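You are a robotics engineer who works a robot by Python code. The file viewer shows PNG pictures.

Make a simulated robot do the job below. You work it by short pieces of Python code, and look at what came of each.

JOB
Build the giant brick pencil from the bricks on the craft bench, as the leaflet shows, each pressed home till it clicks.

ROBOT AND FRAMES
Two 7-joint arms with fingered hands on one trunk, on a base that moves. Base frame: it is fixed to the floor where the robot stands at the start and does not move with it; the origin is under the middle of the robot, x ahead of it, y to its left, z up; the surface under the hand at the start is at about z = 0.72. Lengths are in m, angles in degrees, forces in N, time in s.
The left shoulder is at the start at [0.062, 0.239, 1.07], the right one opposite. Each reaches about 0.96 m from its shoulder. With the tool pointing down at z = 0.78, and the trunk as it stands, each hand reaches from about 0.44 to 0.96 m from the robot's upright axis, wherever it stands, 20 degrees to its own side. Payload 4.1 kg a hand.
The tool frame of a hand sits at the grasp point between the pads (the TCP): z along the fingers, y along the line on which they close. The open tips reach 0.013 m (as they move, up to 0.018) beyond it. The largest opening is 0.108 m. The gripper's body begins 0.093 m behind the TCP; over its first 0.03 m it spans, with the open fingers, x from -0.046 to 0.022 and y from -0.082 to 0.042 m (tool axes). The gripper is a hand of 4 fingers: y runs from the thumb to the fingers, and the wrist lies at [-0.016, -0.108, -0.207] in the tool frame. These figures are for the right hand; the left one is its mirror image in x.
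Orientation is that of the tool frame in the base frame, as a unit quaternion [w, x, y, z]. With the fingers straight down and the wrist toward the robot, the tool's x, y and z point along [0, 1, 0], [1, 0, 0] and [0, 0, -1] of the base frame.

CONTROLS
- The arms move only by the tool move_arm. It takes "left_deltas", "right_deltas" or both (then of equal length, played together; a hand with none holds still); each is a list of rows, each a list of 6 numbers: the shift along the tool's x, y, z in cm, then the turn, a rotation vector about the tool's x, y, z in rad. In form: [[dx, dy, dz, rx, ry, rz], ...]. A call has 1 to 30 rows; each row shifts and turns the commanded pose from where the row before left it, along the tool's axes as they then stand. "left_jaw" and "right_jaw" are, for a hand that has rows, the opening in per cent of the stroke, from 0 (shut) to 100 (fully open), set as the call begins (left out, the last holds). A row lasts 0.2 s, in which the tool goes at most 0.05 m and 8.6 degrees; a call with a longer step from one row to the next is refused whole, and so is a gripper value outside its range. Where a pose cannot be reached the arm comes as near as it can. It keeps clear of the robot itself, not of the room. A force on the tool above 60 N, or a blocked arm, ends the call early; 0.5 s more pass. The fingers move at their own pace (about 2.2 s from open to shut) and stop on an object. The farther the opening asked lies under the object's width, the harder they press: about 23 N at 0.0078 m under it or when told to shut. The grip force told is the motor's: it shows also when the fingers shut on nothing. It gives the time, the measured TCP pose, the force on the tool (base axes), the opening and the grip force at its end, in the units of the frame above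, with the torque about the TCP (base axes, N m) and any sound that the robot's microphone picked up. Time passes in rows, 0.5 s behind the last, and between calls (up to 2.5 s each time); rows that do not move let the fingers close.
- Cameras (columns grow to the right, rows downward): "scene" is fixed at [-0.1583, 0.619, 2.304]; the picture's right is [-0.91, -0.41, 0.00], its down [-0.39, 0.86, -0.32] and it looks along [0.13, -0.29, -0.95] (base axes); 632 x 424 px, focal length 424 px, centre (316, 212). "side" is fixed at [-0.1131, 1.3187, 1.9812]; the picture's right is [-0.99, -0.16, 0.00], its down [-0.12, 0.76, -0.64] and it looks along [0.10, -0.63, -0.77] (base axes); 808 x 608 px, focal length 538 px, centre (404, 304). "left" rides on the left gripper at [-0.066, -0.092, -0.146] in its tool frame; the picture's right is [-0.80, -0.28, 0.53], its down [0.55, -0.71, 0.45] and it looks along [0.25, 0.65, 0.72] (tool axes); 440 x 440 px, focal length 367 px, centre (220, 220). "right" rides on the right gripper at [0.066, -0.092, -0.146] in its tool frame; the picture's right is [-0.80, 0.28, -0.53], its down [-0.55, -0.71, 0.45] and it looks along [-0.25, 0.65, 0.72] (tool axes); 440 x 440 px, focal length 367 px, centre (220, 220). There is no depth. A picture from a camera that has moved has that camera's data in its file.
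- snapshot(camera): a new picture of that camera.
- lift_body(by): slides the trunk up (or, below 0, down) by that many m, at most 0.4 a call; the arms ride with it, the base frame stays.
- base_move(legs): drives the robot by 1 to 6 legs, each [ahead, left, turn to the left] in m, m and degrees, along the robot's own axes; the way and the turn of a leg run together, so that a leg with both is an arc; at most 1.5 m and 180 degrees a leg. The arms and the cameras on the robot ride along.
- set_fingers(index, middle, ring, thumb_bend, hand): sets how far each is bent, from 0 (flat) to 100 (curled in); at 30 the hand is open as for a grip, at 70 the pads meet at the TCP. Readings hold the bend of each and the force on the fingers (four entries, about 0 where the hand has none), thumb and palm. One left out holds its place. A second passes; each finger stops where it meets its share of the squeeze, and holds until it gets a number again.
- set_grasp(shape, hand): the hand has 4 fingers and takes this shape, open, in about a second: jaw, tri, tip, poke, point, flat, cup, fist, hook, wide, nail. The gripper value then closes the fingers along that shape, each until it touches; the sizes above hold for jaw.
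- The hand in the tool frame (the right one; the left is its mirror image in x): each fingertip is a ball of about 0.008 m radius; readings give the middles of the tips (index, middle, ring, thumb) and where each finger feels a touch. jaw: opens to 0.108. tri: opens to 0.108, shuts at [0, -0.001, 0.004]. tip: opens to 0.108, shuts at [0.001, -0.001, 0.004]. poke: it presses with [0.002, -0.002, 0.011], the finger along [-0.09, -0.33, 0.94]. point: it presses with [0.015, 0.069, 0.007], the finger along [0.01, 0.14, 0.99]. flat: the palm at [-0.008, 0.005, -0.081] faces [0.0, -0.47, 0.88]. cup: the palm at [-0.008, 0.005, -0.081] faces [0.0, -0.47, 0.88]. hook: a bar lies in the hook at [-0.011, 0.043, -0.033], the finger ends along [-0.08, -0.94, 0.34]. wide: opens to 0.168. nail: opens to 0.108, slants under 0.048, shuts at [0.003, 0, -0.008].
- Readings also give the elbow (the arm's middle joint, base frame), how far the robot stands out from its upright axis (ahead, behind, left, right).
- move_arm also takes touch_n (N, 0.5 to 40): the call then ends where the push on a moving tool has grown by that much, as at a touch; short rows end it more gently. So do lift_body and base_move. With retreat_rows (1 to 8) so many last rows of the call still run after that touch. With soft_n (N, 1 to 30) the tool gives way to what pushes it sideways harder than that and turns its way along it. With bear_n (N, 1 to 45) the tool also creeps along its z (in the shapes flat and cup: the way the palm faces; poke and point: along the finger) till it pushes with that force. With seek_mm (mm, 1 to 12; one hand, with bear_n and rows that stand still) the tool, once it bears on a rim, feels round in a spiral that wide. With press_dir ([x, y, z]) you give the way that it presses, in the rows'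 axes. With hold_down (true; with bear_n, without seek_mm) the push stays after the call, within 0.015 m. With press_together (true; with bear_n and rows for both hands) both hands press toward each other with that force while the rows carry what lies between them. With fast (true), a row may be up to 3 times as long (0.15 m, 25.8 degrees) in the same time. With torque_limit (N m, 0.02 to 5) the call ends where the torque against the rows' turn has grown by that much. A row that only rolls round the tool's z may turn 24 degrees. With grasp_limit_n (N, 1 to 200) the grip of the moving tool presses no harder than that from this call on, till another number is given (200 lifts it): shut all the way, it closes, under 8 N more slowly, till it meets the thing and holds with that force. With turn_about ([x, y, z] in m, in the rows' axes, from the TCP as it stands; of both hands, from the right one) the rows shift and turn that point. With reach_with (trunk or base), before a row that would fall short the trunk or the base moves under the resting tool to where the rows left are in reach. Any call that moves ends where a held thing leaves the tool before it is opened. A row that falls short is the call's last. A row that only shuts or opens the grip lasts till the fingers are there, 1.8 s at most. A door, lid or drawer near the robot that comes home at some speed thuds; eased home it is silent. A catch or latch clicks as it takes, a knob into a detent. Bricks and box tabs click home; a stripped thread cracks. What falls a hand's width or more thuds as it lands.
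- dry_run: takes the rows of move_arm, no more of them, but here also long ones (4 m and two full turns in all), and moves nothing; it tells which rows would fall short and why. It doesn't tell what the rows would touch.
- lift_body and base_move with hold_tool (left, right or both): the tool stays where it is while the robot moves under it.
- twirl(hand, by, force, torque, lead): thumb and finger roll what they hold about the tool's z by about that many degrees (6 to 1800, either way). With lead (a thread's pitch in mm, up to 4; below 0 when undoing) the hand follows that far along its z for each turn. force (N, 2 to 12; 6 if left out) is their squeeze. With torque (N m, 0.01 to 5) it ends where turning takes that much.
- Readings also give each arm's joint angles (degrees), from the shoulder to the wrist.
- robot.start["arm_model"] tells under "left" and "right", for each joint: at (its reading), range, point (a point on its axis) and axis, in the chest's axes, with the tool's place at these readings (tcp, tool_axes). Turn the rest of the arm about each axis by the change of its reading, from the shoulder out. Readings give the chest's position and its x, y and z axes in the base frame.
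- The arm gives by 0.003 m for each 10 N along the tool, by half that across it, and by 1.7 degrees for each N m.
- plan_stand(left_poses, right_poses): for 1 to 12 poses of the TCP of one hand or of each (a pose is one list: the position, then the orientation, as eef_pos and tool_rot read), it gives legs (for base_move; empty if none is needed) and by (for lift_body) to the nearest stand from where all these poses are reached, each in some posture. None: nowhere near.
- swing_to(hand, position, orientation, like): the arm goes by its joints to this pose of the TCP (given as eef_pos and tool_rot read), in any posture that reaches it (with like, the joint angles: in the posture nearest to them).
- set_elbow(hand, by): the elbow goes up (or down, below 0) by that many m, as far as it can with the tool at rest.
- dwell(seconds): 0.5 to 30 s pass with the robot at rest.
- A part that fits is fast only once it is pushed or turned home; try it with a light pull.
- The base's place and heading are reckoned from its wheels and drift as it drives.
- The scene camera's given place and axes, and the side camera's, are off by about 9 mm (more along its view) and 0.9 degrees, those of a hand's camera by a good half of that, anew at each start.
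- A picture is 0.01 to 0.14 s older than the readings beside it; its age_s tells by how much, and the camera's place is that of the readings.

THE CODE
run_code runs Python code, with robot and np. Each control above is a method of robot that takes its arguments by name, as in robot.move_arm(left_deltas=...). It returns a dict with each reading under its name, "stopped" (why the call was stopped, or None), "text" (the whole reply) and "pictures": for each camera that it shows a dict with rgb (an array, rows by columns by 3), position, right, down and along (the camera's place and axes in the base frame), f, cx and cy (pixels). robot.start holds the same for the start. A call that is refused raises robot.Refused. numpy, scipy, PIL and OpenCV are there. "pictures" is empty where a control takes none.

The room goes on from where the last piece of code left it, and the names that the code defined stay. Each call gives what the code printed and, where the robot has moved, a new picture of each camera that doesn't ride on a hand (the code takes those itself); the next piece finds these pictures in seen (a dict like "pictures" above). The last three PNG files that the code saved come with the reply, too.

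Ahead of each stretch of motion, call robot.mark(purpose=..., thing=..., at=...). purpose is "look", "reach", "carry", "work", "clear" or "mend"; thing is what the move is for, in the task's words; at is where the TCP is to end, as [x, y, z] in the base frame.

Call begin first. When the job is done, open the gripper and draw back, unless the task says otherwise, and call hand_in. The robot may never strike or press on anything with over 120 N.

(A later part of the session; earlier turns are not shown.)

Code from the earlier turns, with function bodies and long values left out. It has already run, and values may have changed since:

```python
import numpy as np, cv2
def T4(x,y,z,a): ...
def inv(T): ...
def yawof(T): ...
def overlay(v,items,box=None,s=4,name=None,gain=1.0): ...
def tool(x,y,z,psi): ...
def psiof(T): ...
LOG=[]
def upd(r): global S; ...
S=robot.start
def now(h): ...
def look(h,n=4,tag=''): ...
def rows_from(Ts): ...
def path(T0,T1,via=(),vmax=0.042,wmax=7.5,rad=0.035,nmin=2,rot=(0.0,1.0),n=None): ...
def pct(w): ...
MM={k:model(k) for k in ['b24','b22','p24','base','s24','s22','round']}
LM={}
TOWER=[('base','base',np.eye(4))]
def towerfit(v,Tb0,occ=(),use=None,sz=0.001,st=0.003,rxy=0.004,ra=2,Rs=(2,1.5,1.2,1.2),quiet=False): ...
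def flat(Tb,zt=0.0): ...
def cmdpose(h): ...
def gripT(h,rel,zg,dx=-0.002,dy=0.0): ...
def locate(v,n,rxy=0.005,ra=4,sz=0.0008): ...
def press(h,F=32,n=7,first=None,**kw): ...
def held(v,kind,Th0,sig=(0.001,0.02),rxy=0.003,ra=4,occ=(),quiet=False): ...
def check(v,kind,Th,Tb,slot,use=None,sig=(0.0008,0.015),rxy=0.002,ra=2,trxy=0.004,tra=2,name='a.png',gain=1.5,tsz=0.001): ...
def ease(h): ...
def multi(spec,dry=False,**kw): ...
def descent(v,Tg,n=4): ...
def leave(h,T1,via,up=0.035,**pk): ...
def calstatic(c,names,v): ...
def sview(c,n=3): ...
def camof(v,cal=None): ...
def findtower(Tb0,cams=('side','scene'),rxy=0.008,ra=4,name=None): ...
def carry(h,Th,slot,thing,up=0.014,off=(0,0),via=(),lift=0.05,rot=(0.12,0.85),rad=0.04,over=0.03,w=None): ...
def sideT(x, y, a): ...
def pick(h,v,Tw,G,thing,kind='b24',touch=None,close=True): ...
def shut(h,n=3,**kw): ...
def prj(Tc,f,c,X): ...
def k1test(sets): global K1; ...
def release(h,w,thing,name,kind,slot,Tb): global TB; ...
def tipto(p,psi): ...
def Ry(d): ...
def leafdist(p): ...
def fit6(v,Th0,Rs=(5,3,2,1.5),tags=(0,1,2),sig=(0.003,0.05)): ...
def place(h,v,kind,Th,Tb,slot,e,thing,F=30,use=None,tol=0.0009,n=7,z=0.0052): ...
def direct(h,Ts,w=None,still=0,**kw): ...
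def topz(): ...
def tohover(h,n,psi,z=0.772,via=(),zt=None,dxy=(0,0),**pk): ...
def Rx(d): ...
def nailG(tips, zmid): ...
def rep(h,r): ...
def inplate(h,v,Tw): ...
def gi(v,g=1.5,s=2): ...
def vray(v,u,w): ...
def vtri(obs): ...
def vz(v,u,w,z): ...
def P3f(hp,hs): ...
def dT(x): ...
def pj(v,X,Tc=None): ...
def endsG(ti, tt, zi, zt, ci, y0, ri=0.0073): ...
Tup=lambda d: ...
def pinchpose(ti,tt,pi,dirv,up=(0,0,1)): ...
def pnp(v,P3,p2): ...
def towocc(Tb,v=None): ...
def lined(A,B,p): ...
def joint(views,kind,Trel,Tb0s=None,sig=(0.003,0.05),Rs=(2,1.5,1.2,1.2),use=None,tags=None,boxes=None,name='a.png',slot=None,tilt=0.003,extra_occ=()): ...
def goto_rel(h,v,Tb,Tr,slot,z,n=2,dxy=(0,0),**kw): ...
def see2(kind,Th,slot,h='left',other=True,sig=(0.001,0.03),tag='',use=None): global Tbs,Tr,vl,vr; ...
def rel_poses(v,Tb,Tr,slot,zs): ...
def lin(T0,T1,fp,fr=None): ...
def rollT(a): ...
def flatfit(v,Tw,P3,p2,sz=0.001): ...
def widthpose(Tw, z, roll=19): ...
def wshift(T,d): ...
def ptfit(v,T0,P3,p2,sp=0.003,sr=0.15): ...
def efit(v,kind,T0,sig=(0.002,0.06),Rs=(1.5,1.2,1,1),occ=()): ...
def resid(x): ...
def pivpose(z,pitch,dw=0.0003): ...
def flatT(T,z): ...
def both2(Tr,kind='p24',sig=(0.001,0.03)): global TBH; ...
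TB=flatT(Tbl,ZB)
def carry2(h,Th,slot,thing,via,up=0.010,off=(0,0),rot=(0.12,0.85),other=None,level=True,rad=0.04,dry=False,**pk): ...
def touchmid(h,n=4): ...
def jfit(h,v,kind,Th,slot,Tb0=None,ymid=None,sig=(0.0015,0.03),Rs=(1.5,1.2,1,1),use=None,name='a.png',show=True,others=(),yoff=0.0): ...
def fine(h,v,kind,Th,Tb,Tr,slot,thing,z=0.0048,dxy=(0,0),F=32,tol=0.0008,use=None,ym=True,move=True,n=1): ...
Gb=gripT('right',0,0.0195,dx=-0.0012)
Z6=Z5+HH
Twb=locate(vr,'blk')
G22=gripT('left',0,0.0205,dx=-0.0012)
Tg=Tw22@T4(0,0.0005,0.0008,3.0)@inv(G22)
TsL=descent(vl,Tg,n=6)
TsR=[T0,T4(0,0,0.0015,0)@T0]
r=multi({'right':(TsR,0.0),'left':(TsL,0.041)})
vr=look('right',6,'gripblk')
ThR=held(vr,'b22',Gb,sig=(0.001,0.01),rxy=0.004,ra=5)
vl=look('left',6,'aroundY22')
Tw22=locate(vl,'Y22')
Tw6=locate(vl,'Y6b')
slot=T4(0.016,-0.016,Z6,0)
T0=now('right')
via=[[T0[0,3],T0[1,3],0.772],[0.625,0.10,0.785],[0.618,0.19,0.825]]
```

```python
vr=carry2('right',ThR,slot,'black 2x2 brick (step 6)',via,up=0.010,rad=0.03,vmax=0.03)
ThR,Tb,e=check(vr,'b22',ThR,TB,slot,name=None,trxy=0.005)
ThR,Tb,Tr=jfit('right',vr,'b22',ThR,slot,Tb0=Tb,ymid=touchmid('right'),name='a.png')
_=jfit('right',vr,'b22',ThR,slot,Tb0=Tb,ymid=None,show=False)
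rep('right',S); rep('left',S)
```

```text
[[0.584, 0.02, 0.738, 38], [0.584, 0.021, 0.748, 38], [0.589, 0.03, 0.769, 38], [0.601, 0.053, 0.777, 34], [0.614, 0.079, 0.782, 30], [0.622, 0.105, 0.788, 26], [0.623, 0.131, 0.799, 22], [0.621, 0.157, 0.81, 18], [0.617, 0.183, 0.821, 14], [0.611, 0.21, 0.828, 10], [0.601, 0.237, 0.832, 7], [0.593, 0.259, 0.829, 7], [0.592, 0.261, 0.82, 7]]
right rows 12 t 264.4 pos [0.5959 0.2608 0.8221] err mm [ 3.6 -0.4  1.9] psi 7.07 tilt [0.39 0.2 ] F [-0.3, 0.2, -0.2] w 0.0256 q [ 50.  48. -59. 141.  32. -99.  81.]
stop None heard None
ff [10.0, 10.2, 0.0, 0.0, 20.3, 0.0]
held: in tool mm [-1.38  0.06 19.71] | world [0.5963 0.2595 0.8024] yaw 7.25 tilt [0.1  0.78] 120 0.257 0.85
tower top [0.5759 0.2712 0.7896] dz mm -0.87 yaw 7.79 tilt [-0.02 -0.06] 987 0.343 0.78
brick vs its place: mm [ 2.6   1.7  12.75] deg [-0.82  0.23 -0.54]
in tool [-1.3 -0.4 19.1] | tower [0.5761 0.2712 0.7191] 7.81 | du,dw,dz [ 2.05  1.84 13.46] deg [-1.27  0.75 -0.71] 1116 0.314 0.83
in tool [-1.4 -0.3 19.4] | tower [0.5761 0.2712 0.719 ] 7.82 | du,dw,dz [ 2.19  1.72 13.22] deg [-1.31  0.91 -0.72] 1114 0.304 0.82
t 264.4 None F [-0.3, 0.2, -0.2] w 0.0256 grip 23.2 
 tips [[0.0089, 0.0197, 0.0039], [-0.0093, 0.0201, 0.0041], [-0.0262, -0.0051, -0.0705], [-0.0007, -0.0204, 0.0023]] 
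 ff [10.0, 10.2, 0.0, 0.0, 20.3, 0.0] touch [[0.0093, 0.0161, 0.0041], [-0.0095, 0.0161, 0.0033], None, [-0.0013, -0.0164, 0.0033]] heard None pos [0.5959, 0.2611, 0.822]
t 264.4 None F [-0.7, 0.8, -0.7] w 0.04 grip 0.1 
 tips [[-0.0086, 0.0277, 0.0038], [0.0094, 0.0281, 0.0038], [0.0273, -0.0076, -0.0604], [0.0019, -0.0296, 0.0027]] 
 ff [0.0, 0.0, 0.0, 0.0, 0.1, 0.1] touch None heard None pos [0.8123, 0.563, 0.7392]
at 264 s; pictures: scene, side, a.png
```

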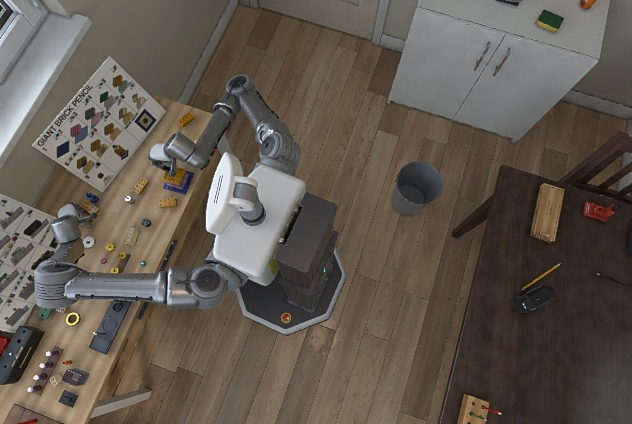

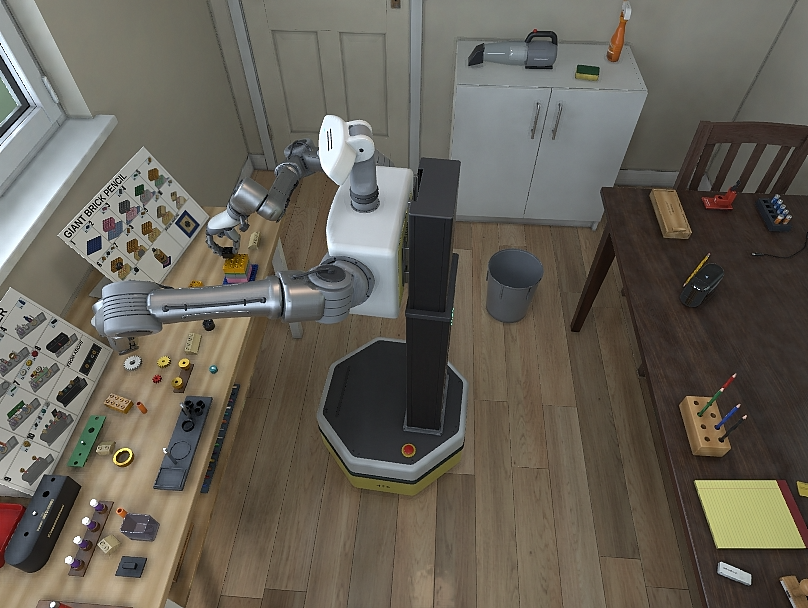

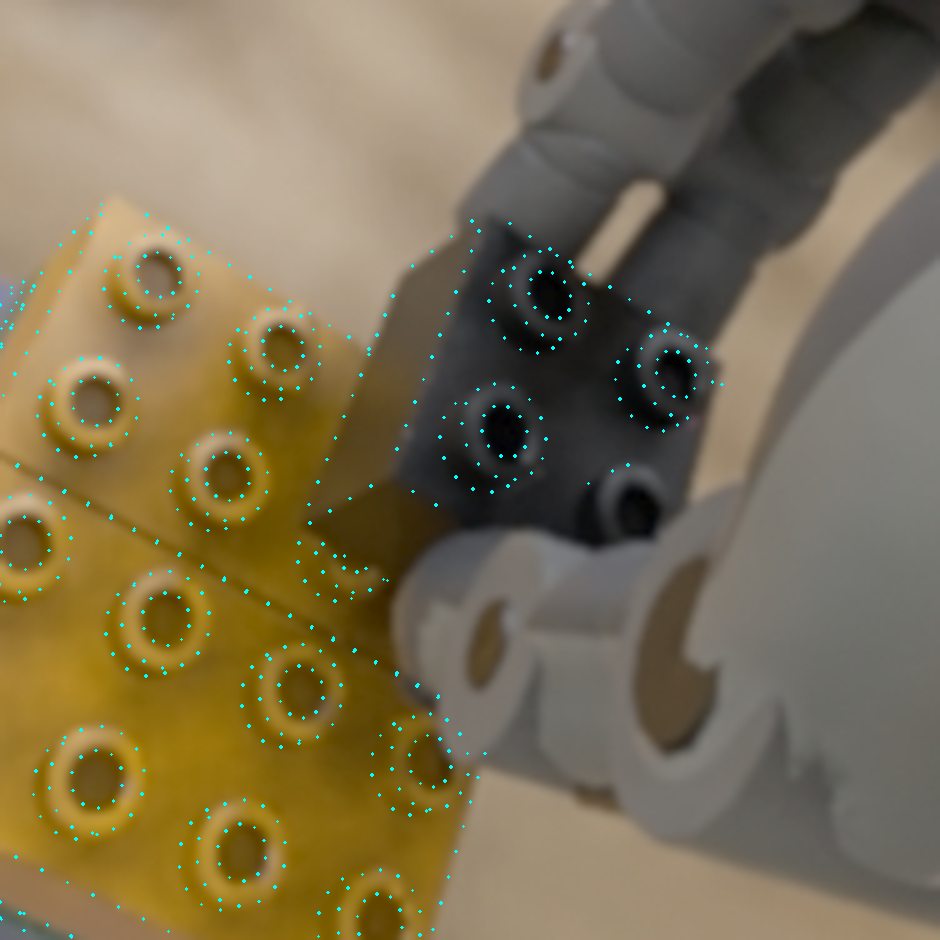

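```python
U=['Y5a','Y5b']
ThR,Tb,Tr=jfit('right',vr,'b22',ThR,slot,Tb0=Tb,ymid=touchmid('right'),use=U,sig=(0.0008,0.01),show=False)
Tp=Tb@Tr; c=pj(vr,Tp[None,:3,3])[0]
overlay(vr,[(camof(vr),Tp,MM['b22'])],box=(int(c[0]-45),int(c[1]-60),int(c[0]+75),int(c[1]+50)),s=8,name='a.png',gain=3)
```

```text
in tool [-1.3 -0.5 19.1] | tower [0.576  0.2712 0.7192] 7.69 | du,dw,dz [ 2.12  1.83 13.38] deg [-1.28  0.78 -0.6 ] 577 0.278 0.84
at 264 s; pictures: a.png
```

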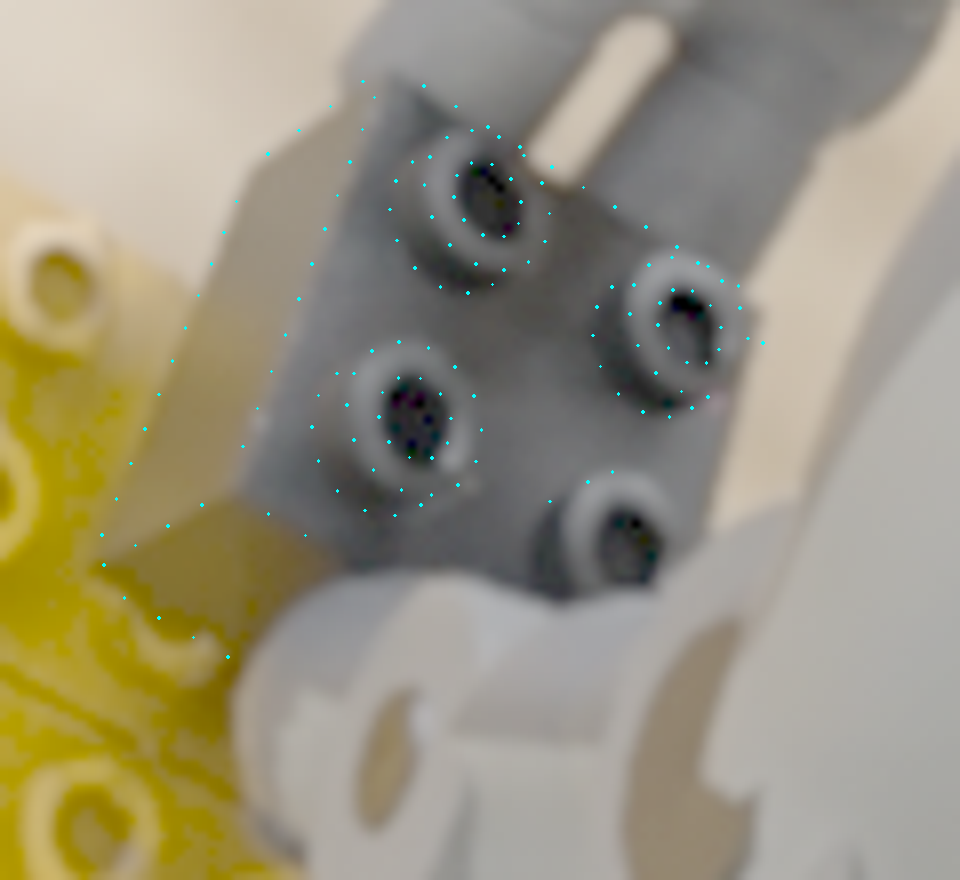

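```python
Th0=ThR.copy()
ThR=ThR@T4(0.0002,0,-0.0003,0); Tr=inv(Tb)@vr['tl']@ThR
vr,ThR,Tb,Tr,ok=fine('right',vr,'b22',ThR,Tb,Tr,slot,'black 2x2 brick (step 6)',z=0.0054,n=2,tol=0.0006); print(ok); rep('right',S)
```

```text
right rows 2 t 265.3 pos [0.5933 0.2598 0.8147] psi 7.73 F [0.8, 0.4, -0.9] w 0.0256 stop None heard None
in tool [-1.4 -0.4 19.4] | tower [0.5771 0.2738 0.7197] 7.87 | du,dw,dz [-1.86 -0.67  5.23] deg [0.11 0.41 0.1 ] 1055 0.289 0.82
NOT PRESSED
False
t 265.3 None F [0.8, 0.4, -0.9] w 0.0256 grip 23.2 
 tips [[0.0089, 0.0197, 0.0039], [-0.0093, 0.0201, 0.0041], [-0.0262, -0.0051, -0.0705], [-0.0007, -0.0204, 0.0023]] 
 ff [10.0, 10.3, 0.1, 0.0, 20.4, 0.0] touch [[0.0089, 0.016, 0.0043], [-0.0087, 0.0165, 0.0041], None, [-0.0019, -0.0159, 0.0034]] heard None pos [0.5909, 0.2584, 0.8131]
at 265 s; pictures: scene, side, a.png
```

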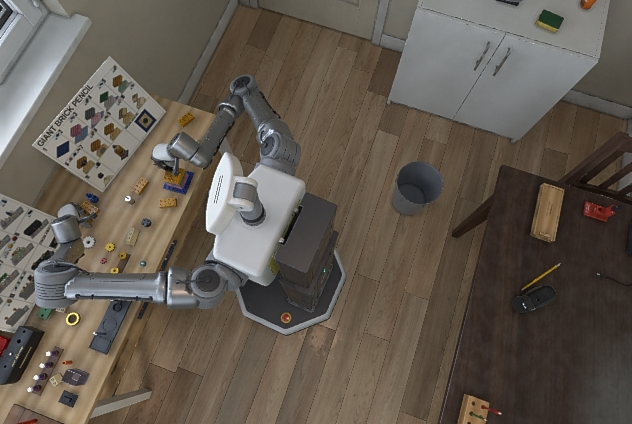

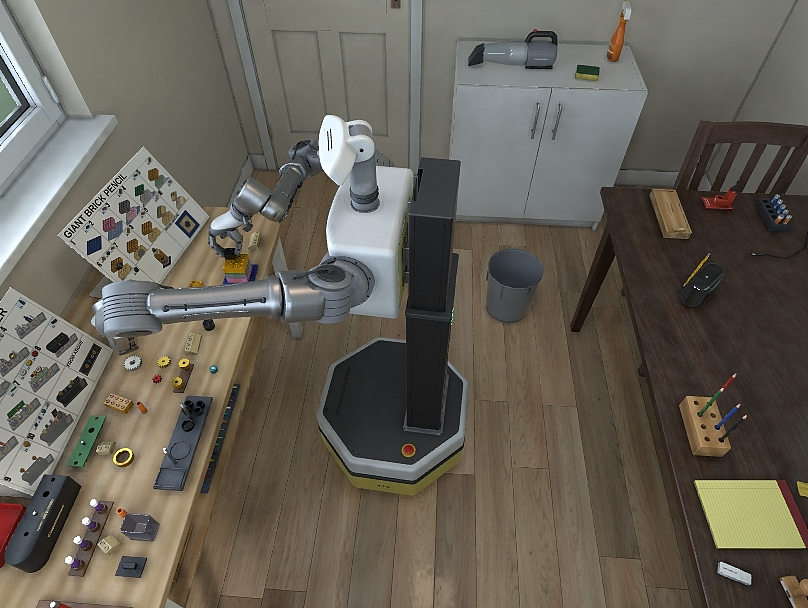

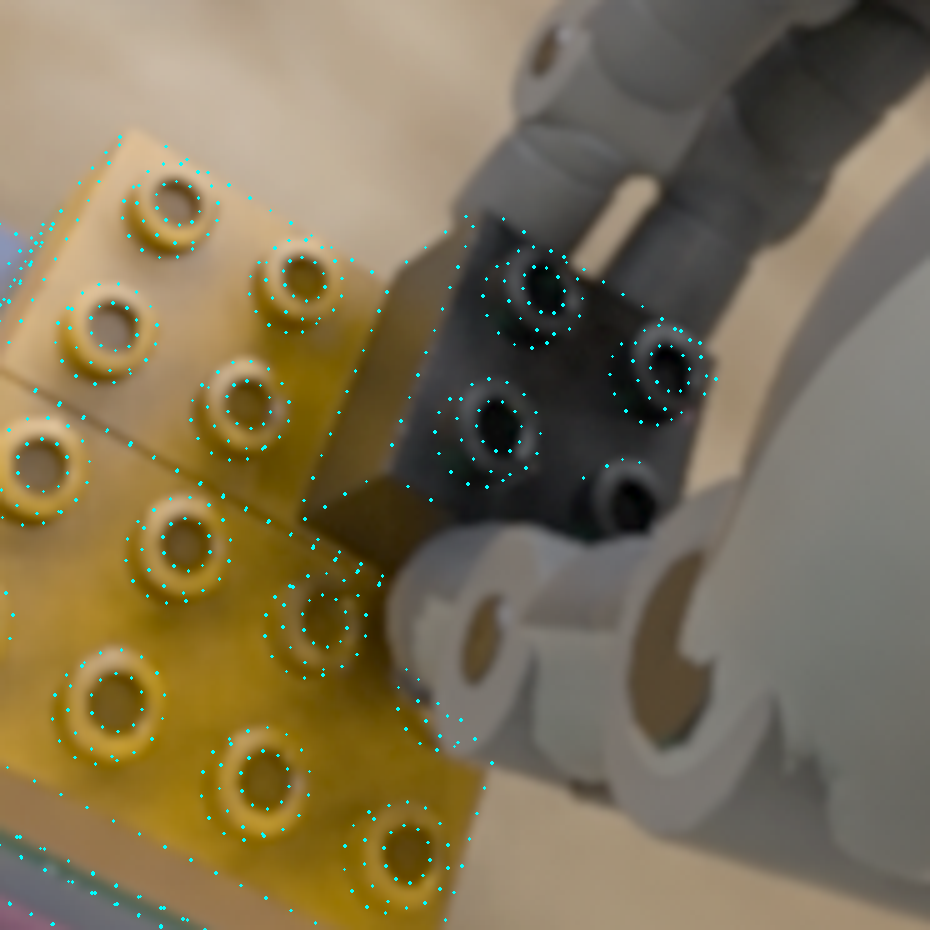

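```python
vr,ThR,Tb,Tr,ok=fine('right',vr,'b22',ThR,Tb,Tr,slot,'black 2x2 brick (step 6)',z=0.0050,n=1,tol=0.0007); print(ok); rep('right',S)
```

```text
right rows 1 t 266.0 pos [0.5931 0.2594 0.8155] psi 7.75 F [0.2, 1.5, -0.6] w 0.0256 stop None heard None
in tool [-1.4 -0.3 19.4] | tower [0.576  0.2726 0.7204] 7.97 | du,dw,dz [-0.81 -0.17  5.31] deg [-0.02 -0.17 -0.05] 1061 0.308 0.82
NOT PRESSED
False
t 266.0 None F [0.2, 1.5, -0.6] w 0.0256 grip 22.4 
 tips [[0.0089, 0.0197, 0.0039], [-0.0093, 0.0201, 0.0041], [-0.0262, -0.0051, -0.0705], [-0.0007, -0.0204, 0.0023]] 
 ff [10.0, 10.2, 0.1, 0.0, 20.3, 0.0] touch [[0.0086, 0.0155, 0.0042], [-0.0091, 0.0166, 0.0042], None, [-0.0009, -0.0163, 0.0024]] heard None pos [0.5924, 0.2594, 0.8139]
at 266 s; pictures: scene, side, a.png
```

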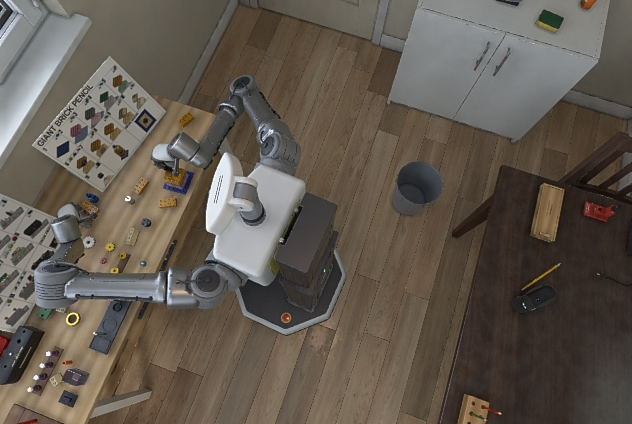

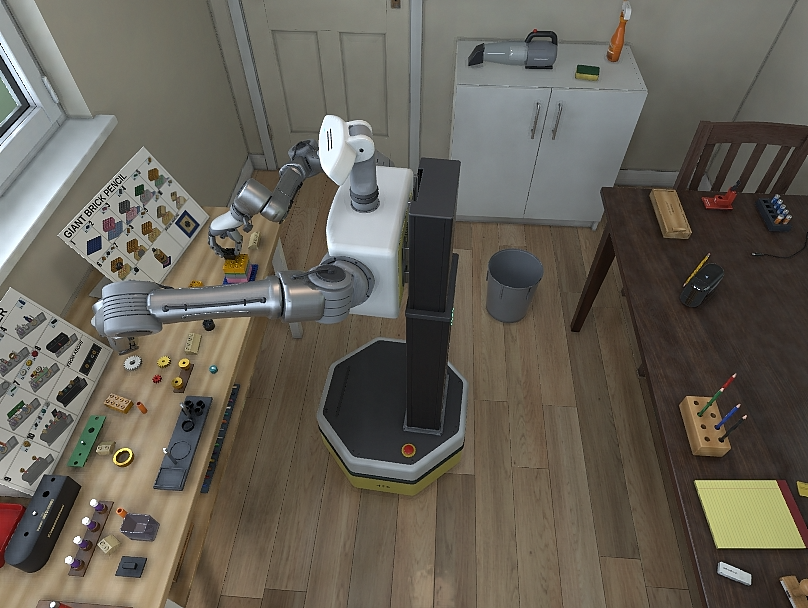

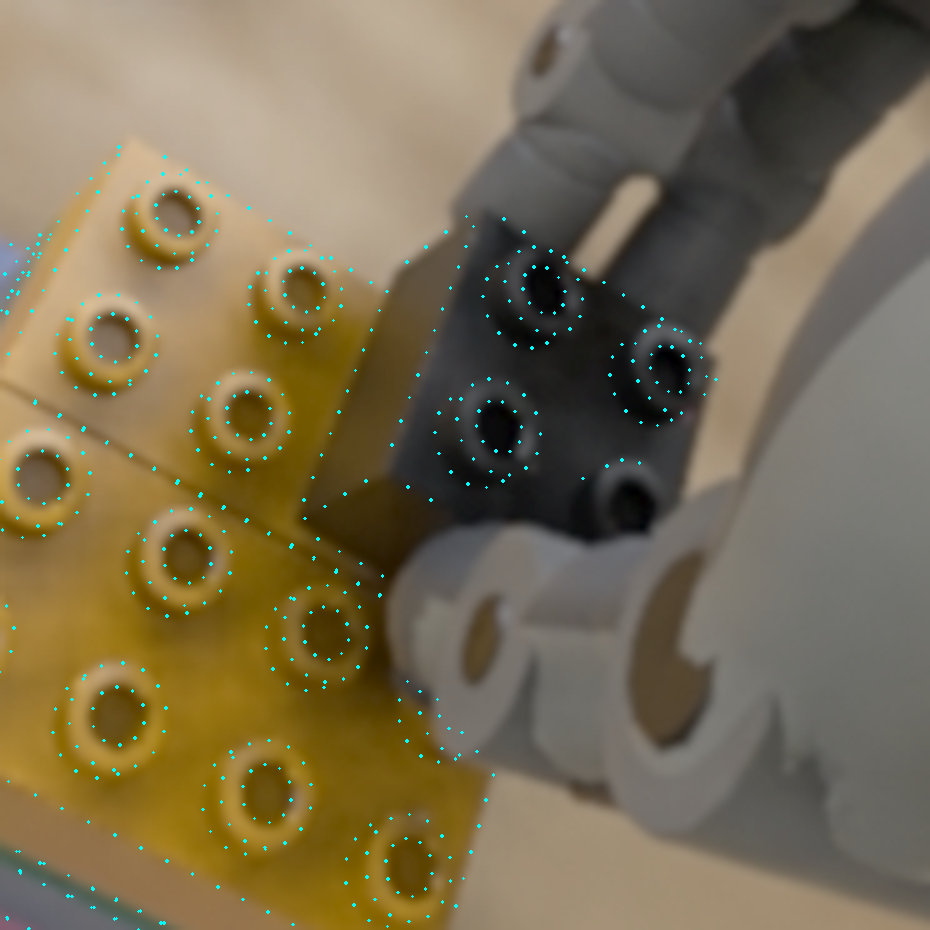

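```python
def pressfix(h,v,kind,Th,Tb,Tr,slot,thing,F=32,use=None,n=7,gain=1.0):
    d=Tb[:3,:3]@np.r_[slot[:2,3]-Tr[:2,3],0]*gain; dt=v['tl'][:3,:3].T@d*100
    robot.mark(purpose='work',thing=thing,at=[float(x) for x in now(h)[:3,3]-[0,0,Tr[2,3]-slot[2,3]]])
    r=press(h,F,n-1,first=[float(dt[0]),float(dt[1]),0,0,0,0])
    v=look(h,6,'pressed'); Th,Tb,Tr=jfit(h,v,kind,Th@T4(0,0,0.002,0),slot,Tb0=None,ymid=None,sig=(0.002,0.02),Rs=(2.5,2,1.5,1.2,1),name='b.png',use=use)
    return v,Th,Tb,Tr,'click' in str(r.get('heard'))
vr,ThR,Tb,Tr,ok=pressfix('right',vr,'b22',ThR,Tb,Tr,slot,'black 2x2 brick (step 6)',F=30); print(ok); rep('right',S)
```

```text
press t 267.9 HEARD click F [-2.3, -5.7, 29.3] M [-0.18, 0.45, 0.1] ff [11.3, 11.3, 0.0, 0.1, 40.5, 0.1] touch [[0.0096, 0.015, 0.0036], [-0.0086, 0.0141, 0.0025], None, [-0.002, -0.0201, 0.0075]] None
in tool [-1.5 -0.7 18.1] | tower [0.5757 0.272  0.7196] 7.65 | du,dw,dz [ 0.39 -0.57 -0.49] deg [-0.92  0.14  0.13] 1052 0.305 0.81
True
t 267.9 None F [-2.3, -5.7, 29.3] w 0.0267 grip 23.5 
 tips [[0.0089, 0.0197, 0.0039], [-0.0095, 0.0195, 0.0034], [-0.0262, -0.0051, -0.0705], [-0.0009, -0.0212, 0.0023]] 
 ff [11.3, 11.3, 0.0, 0.1, 40.5, 0.1] touch [[0.0096, 0.015, 0.0036], [-0.0086, 0.0141, 0.0025], None, [-0.002, -0.0201, 0.0075]] heard click pos [0.5935, 0.2605, 0.8065]
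at 268 s; pictures: scene, side, b.png
```

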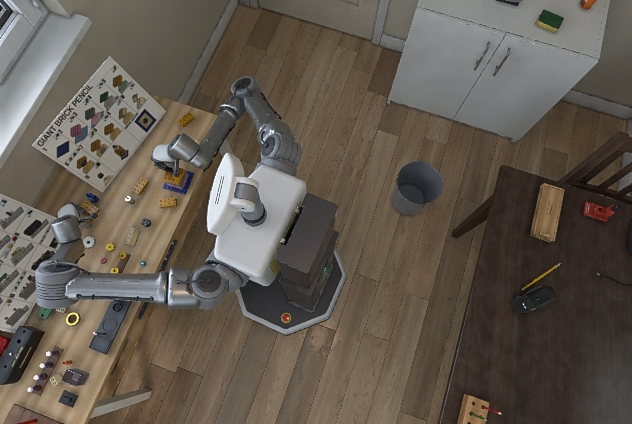

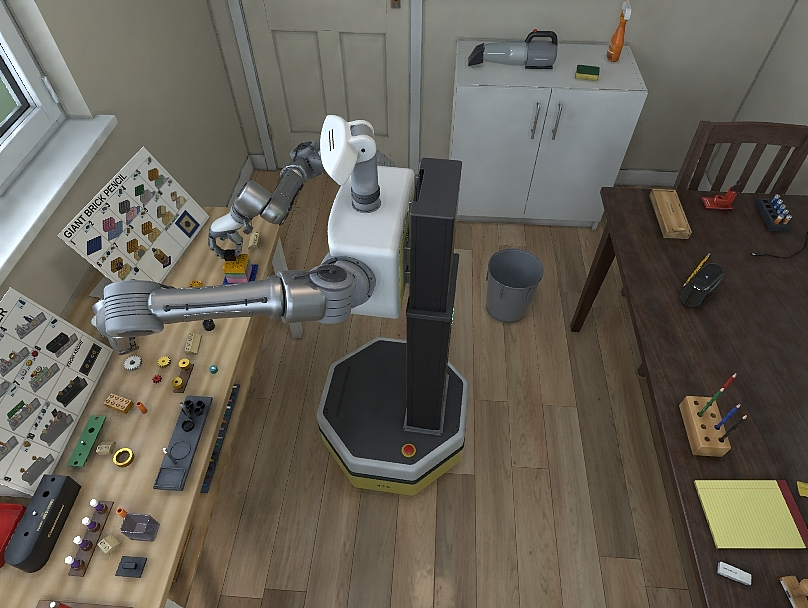

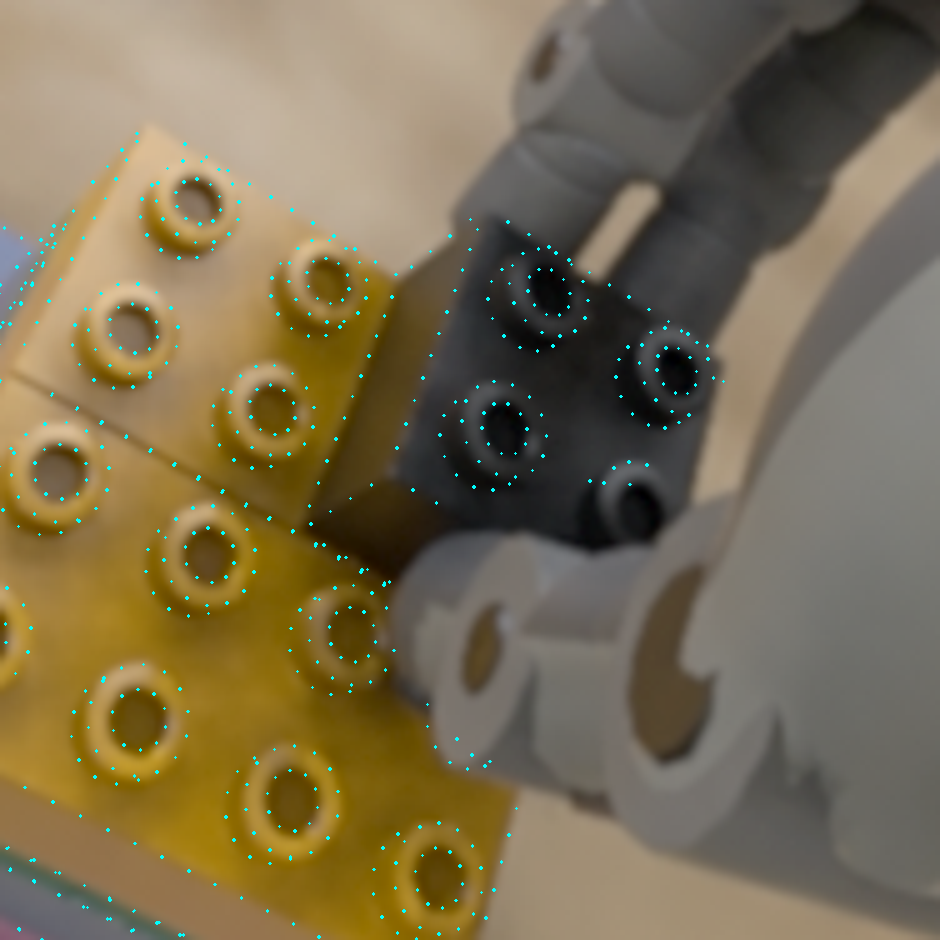

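```python
def release2(h,w,thing,name,kind,slot,Tb,up=0.0005,n=2):
    global TB
    TOWER.append((name,kind,slot.copy())); TB=flat(Tb,slot[2,3])
    robot.mark(purpose='clear',thing=thing,at=[float(x) for x in now(h)[:3,3]+[0,0,0.04]])
    T0=cmdpose(h); T1=T4(0,0,up,0)@now(h)
    r=upd(robot.move_arm(**{h+'_deltas':rows_from([lin(T0,T1,f,f) for f in np.linspace(0,1,n+1)])})); print('ease F',r[h+'_ft_force'],r[h+'_finger forces'],r['stopped'],r.get('heard'))
    r=upd(robot.move_arm(**{h+'_deltas':[[0]*6],h+'_jaw':pct(w)}))
    print('open t',r['time_s'],'w',r[h+'_gripper_width'],'F',r[h+'_ft_force'],r[h+'_finger forces'],r.get('heard'))
    v=look(h,4,'released'); Tb,its=towerfit(v,TB,use=[t[0] for t in TOWER[-4:]]); TB=flat(Tb,slot[2,3]); overlay(v,its,s=None,name='a.png',gain=1.5); return v
vr=release2('right',0.040,'black 2x2 brick (step 6)','blk','b22',slot,Tb)
print(TB[:3,3].round(4),yawof(TB),topz())
vl=look('left',6,'aroundY22'); Tw22=locate(vl,'Y22'); inplate('left',vl,Tw22)
```

```text
Traceback (most recent call last):
  File "code187", line 11, in <module>
    vr=release2('right',0.040,'black 2x2 brick (step 6)','blk','b22',slot,Tb)
  File "code187", line 7, in release2
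    r=upd(robot.move_arm(**{h+'_deltas':rows_from([lin(T0,T1,f,f) for f in np.linspace(0,1,n+1)])})); print('ease F',r[h+'_ft_force'],r[h+'_finger forces'],r['stopped'],r.get('heard'))
                                                   ~~~^^^^^^^^^^^
  File "code127", line 4, in lin
    for a,b in zip(fp,fr):
               ~~~^^^^^^^
TypeError: 'numpy.float64' object is not iterable
at 268 s; pictures: none, as the robot has not moved
```

```python
TOWER.pop()
def release2(h,w,thing,name,kind,slot,Tb,up=0.0005,n=2):
    global TB
    if not any(t[0]==name for t in TOWER): TOWER.append((name,kind,slot.copy()))
    TB=flat(Tb,slot[2,3])
    robot.mark(purpose='clear',thing=thing,at=[float(x) for x in now(h)[:3,3]+[0,0,0.04]])
    T0=cmdpose(h); T1=T4(0,0,up,0)@now(h); row=np.array(rows_from([T0,T1])[0])
    r=upd(robot.move_arm(**{h+'_deltas':[(row/n).tolist()]*n})); print('ease',row.round(3),'F',r[h+'_ft_force'],r[h+'_finger forces'],r['stopped'],r.get('heard'))
    r=upd(robot.move_arm(**{h+'_deltas':[[0]*6],h+'_jaw':pct(w)}))
    print('open t',r['time_s'],'w',r[h+'_gripper_width'],'F',r[h+'_ft_force'],r[h+'_finger forces'],r.get('heard'))
    v=look(h,4,'released'); Tb,its=towerfit(v,TB,use=[t[0] for t in TOWER[-4:]]); TB=flat(Tb,slot[2,3]); overlay(v,its,s=None,name='a.png',gain=1.5); return v
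print([t[0] for t in TOWER])
vr=release2('right',0.040,'black 2x2 brick (step 6)','blk','b22',slot,Tb)
print(TB[:3,3].round(4),yawof(TB),topz())
vl=look('left',6,'aroundY22'); Tw22=locate(vl,'Y22'); inplate('left',vl,Tw22)
```

```text
['base', 'pinkA', 'pinkB', 'greyA', 'greyB', 'greenB', 'greenA', 'Y5a', 'Y5b']
ease [-0.058 -0.018 -1.43   0.     0.     0.   ] F [0.3, 0.2, -0.1] [10.8, 10.9, 0.0, 0.0, 21.3, 0.0] None None
open t 270.4 w 0.0418 F [-0.4, 0.1, -0.3] [0.1, 0.1, 0.1, 0.1, 0.1, 0.0] None
tower top [0.5753 0.272  0.8102] dz mm 0.48 yaw 7.97 tilt [0.   0.16] 589 0.308 0.81
[0.5753 0.2719 0.7201] 7.965092673269834 0.8142
held: in tool mm [ 0.32  2.24 20.66] | world [0.8154 0.5621 0.7191] yaw -27.68 tilt [-0.01 -0.  ] 142 0.221 0.83
tips in plate [[25.8, -7.8, 16.8], [25.5, 10.2, 16.8], [-31.8, 0.4, 18.0]]
at 270 s; pictures: scene, side, a.png
```

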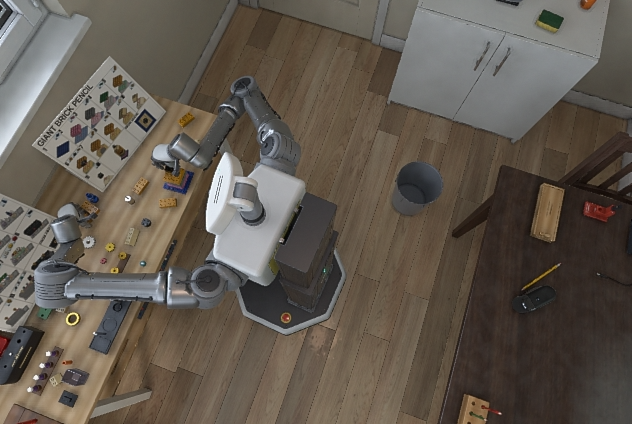

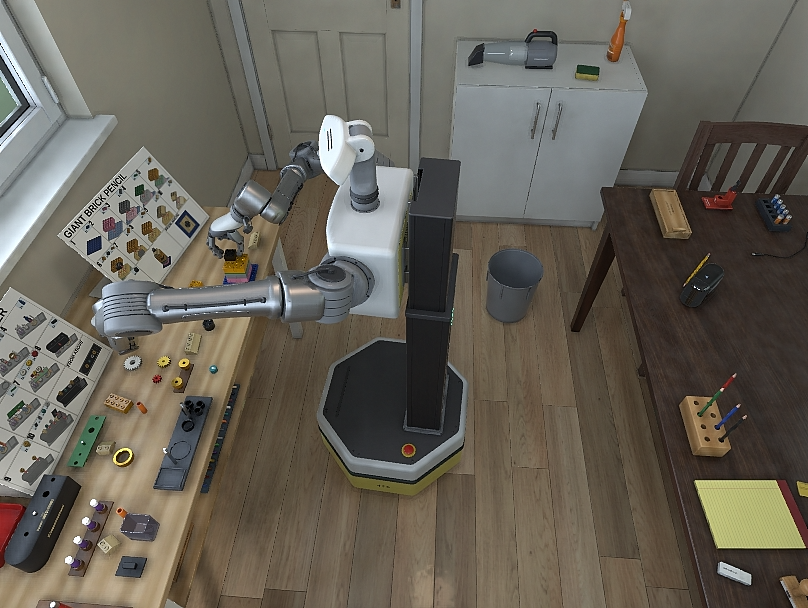

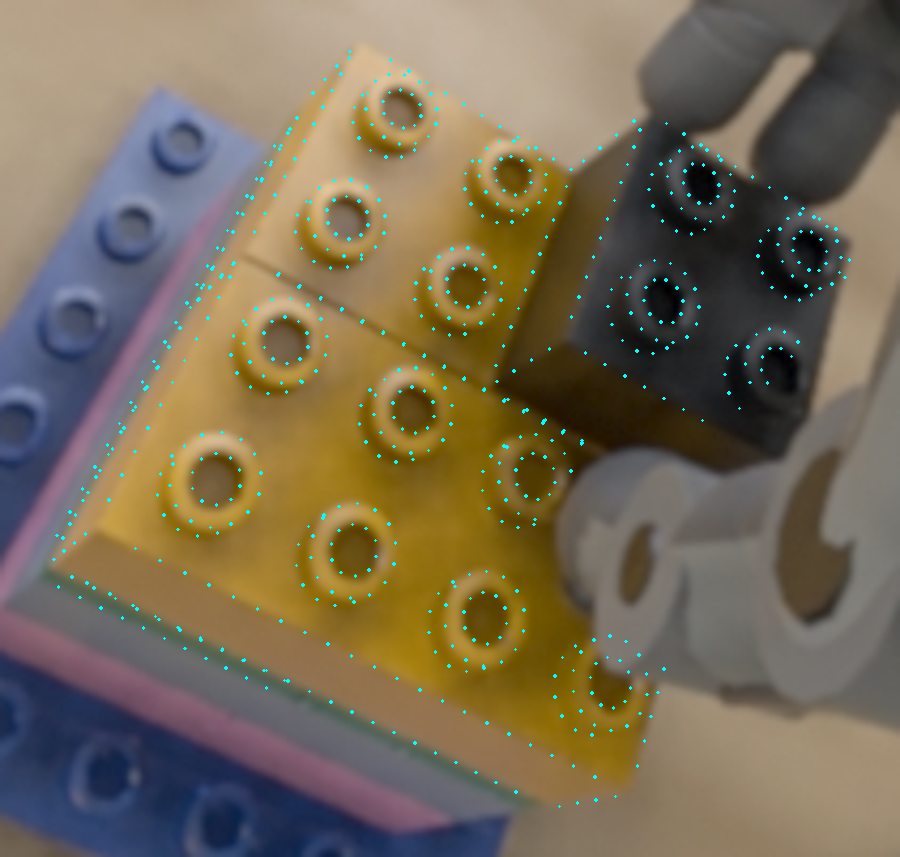

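```python
T0=now('right')
TsR=path(T0,tool(LM['Y1'][0],LM['Y1'][1],0.772,68.7),via=[[T0[0,3],T0[1,3],0.848],[0.625,0.17,0.83]],rad=0.014,rot=(0.18,0.9),vmax=0.04)
print([np.round(T[:3,3],3).tolist()+[round(psiof(T))] for T in TsR])
T0=now('left'); TsL=[T0,T0@T4(0,0.001,0.0006,0)]
robot.mark(purpose='reach',thing='yellow 2x2 brick; next yellow 2x4 brick',at=[float(x) for x in TsR[-1][:3,3]])
r=multi({'right':(TsR,0.076),'left':(TsL,0.0)})
rep('left',r)
vl=look('left',6,'gripY22'); ThL=held(vl,'b22',G22,sig=(0.001,0.01),rxy=0.004,ra=5); inplate('left',vl,vl['tl']@ThL)
overlay(vl,[(camof(vl),vl['tl']@ThL,MM['b22'])],s=5,name='a.png',gain=1.5)
vr=look('right',6,'hoverY1'); TwY1=locate(vr,'Y1'); overlay(vr,[(camof(vr),TwY1,MM['b24'])],box=(0,0,440,440),s=2,name='b.png',gain=1.3)
```

```text
[[0.594, 0.259, 0.81, 8], [0.594, 0.259, 0.823, 8], [0.599, 0.245, 0.845, 8], [0.608, 0.219, 0.84, 14], [0.616, 0.196, 0.835, 21], [0.624, 0.172, 0.83, 29], [0.633, 0.15, 0.822, 36], [0.641, 0.127, 0.813, 43], [0.649, 0.105, 0.804, 51], [0.657, 0.083, 0.795, 58], [0.666, 0.06, 0.786, 65], [0.674, 0.036, 0.777, 69], [0.679, 0.024, 0.772, 69]]
right rows 12 t 273.5 pos [0.6767 0.0276 0.7718] err mm [-2.   3.3 -0.2] psi 68.98 tilt [-0.12  0.46] F [0.4, 0.2, -0.7] w 0.0743 q [ 44.  74. -46. 104. 104. -56. -39.]
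left rows 12 t 273.5 pos [0.8139 0.563  0.7385] err mm [-0.3  0.6 -0.7] psi -25.33 tilt [-0.19 -0.18] F [-0.2, 0.3, 0.7] w 0.0247 q [  99.   47. -138.   88.   17.   -6.  112.]
stop None heard None
t 273.5 None F [-0.2, 0.3, 0.7] w 0.0247 grip 23.0 
 tips [[-0.0094, 0.0209, 0.0043], [0.0085, 0.0217, 0.0046], [0.0268, -0.0039, -0.0714], [0.0013, -0.0209, 0.0027]] 
 ff [10.9, 10.9, 0.0, 0.0, 21.8, 0.1] touch [[-0.0086, 0.0148, 0.0041], [0.0093, 0.0163, 0.0043], None, [0.0005, -0.0162, 0.0031]] heard None pos [0.8142, 0.5621, 0.7379]
held: in tool mm [-0.75  0.04 20.21] | world [0.8136 0.5623 0.7183] yaw -26.88 tilt [0.29 0.07] 128 0.252 0.86
tips in plate [[21.0, -8.1, 16.0], [21.4, 9.8, 15.7], [-21.0, 1.5, 17.5]]
touch in plate [[14.9, -7.4, 16.2], [15.9, 10.5, 15.9], [-16.3, 0.8, 17.1]]
held: in tool mm [-3.45 -1.02 52.67] | world [0.6795 0.0258 0.7191] yaw 68.73 tilt [-0.04 -0.01] 298 0.26 0.91
at 273 s; pictures: scene, side, a.png, b.png
```

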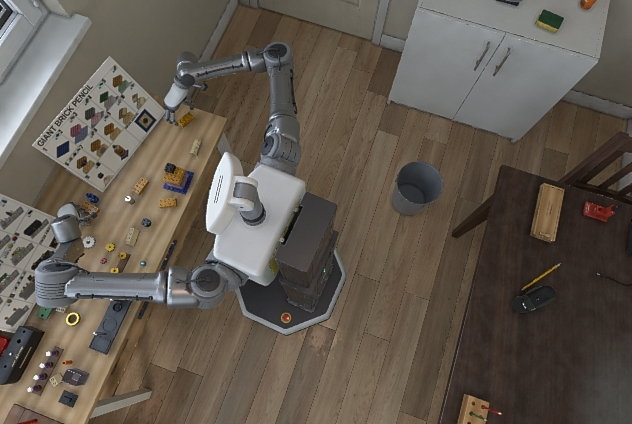

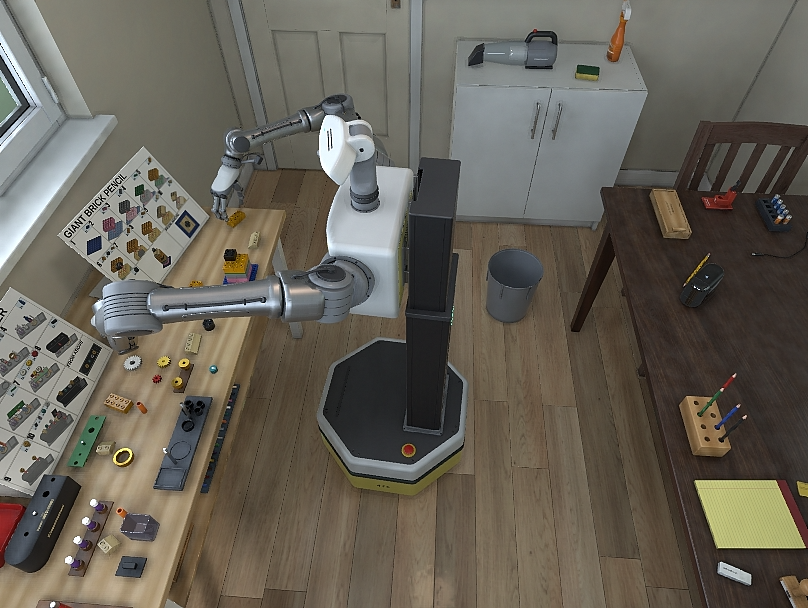

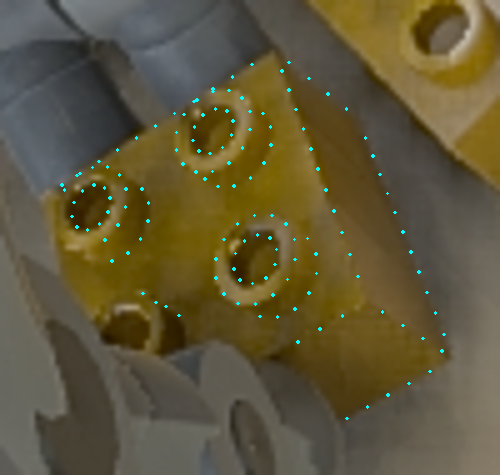

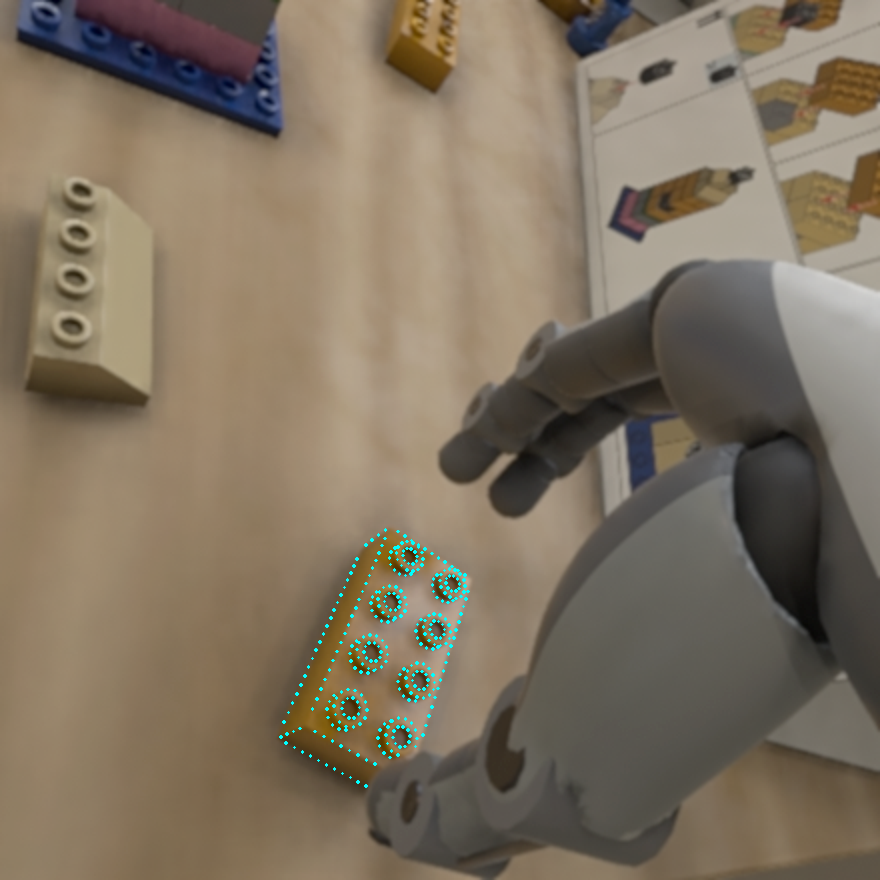

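```python
slot=T4(-0.016,-0.016,Z6,-90)
T0=now('left')
via=[[T0[0,3],T0[1,3],0.780],[0.762,0.52,0.790],[0.755,0.39,0.797],[0.70,0.32,0.808],[0.58,0.315,0.838]]
d=carry2('left',ThL,slot,'yellow 2x2 brick (step 6)',via,up=0.010,off=(-0.003,0),rad=0.03,dry=True,vmax=0.03,rot=(0.15,0.75))
```

```text
[[0.814, 0.563, 0.738, -25], [0.814, 0.563, 0.749, -25], [0.809, 0.559, 0.772, -25], [0.79, 0.543, 0.785, -25], [0.77, 0.523, 0.789, -28], [0.761, 0.496, 0.791, -34], [0.759, 0.467, 0.793, -39], [0.758, 0.438, 0.794, -44], [0.756, 0.41, 0.796, -50], [0.747, 0.382, 0.799, -55], [0.73, 0.359, 0.802, -60], [0.712, 0.337, 0.806, -65], [0.688, 0.322, 0.811, -71], [0.661, 0.318, 0.818, -76], [0.633, 0.317, 0.825, -80], [0.605, 0.316, 0.832, -80], [0.58, 0.304, 0.837, -80], [0.568, 0.278, 0.837, -80], [0.56, 0.256, 0.83, -80], [0.559, 0.254, 0.821, -80]]
every row is in reach
left fingertips at the last pose, as now bent (base frame): [[0.553, 0.231, 0.816], [0.571, 0.233, 0.816], [0.585, 0.26, 0.891], [0.556, 0.273, 0.817]]
at 273 s; pictures: scene, side
```

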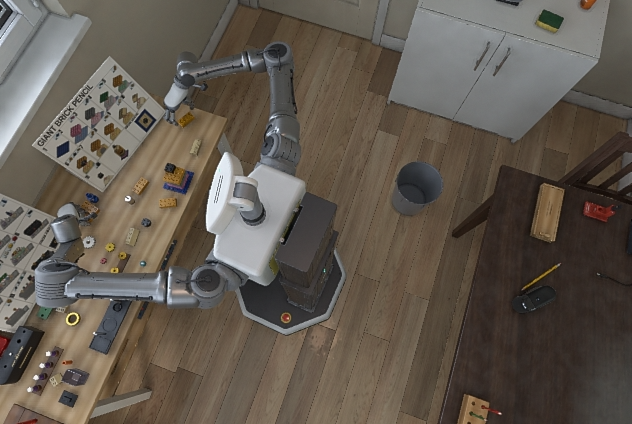

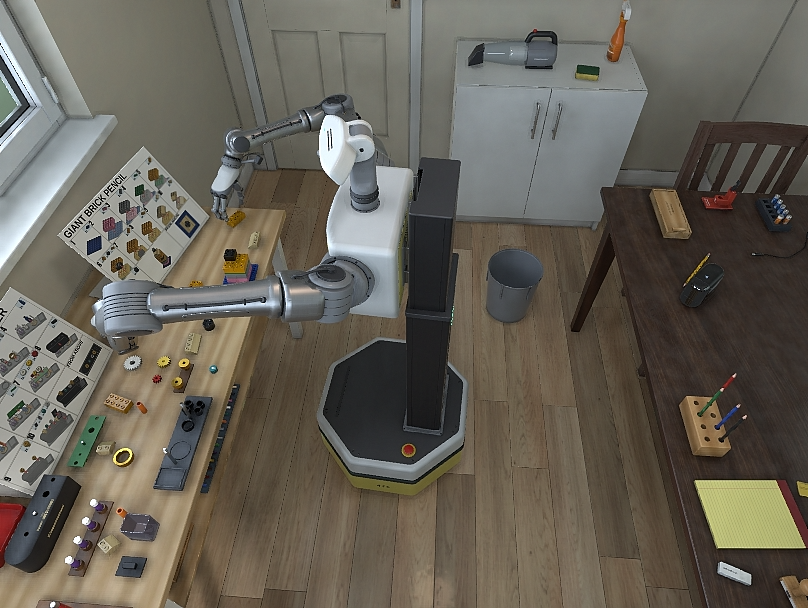

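```python
via=[[T0[0,3],T0[1,3],0.780],[0.762,0.52,0.790],[0.755,0.39,0.797],[0.70,0.325,0.808],[0.562,0.312,0.840]]
vl=carry2('left',ThL,slot,'yellow 2x2 brick (step 6)',via,up=0.010,off=(-0.003,0),rad=0.025,vmax=0.03,rot=(0.15,0.75))
ThL,Tb,e=check(vl,'b22',ThL,TB,slot,name=None,trxy=0.005)
ThL,Tb,Tr=jfit('left',vl,'b22',ThL,slot,Tb0=Tb,ymid=touchmid('left'),name='a.png')
_=jfit('left',vl,'b22',ThL,slot,Tb0=Tb,ymid=None,show=False)
rep('left',S)
```

```text
[[0.814, 0.563, 0.738, -25], [0.814, 0.563, 0.749, -25], [0.81, 0.56, 0.773, -25], [0.79, 0.543, 0.785, -25], [0.769, 0.523, 0.789, -28], [0.761, 0.495, 0.791, -34], [0.759, 0.466, 0.793, -39], [0.757, 0.436, 0.795, -44], [0.755, 0.407, 0.796, -50], [0.745, 0.38, 0.799, -55], [0.727, 0.357, 0.803, -60], [0.707, 0.335, 0.807, -65], [0.681, 0.323, 0.812, -71], [0.652, 0.321, 0.819, -76], [0.624, 0.318, 0.826, -80], [0.595, 0.315, 0.832, -80], [0.568, 0.307, 0.838, -80], [0.561, 0.279, 0.838, -80], [0.56, 0.256, 0.831, -80], [0.559, 0.254, 0.821, -80]]
left rows 19 t 278.5 pos [0.5593 0.2517 0.8195] err mm [-0.1 -2.  -1.2] psi -80.4 tilt [-0.18  0.12] F [-0.7, 0.3, -0.2] w 0.0245 q [ 115.   30. -127.  113.   12.   -4.   98.]
stop None heard None
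ff [11.9, 10.3, 0.0, 0.0, 22.2, 0.0]
held: in tool mm [-0.66 -0.22 20.05] | world [0.5586 0.2518 0.7994] yaw -83.06 tilt [ 0.16 -0.37] 127 0.318 0.76
tower top [0.5763 0.273  0.8081] dz mm -1.61 yaw 8.46 tilt [ 0.19 -0.1 ] 887 0.32 0.76
brick vs its place: mm [ 2.3  -4.58 10.53] deg [ 0.06  0.26 -1.52]
in tool [-0.7 -0.3 19.9] | tower [0.5762 0.273  0.718 ] 8.51 | du,dw,dz [-4.87 -1.97 11.16] deg [ 0.31 -0.12 -1.51] 1034 0.281 0.82
in tool [-0.7 -0.4 19.8] | tower [0.5763 0.273  0.718 ] 8.52 | du,dw,dz [-4.91 -1.89 11.27] deg [ 0.34 -0.13 -1.5 ] 1031 0.278 0.82
t 278.5 None F [-0.7, 0.3, -0.2] w 0.0245 grip 22.4 
 tips [[-0.0096, 0.0199, 0.0042], [0.0085, 0.0217, 0.0046], [0.0268, -0.0039, -0.0714], [0.0013, -0.0209, 0.0027]] 
 ff [11.9, 10.3, 0.0, 0.0, 22.2, 0.0] touch [[-0.0101, 0.0152, 0.003], [0.0089, 0.0155, 0.0041], None, [0.0014, -0.0158, 0.0034]] heard None pos [0.558, 0.2516, 0.8193]
at 279 s; pictures: scene, side, a.png
```

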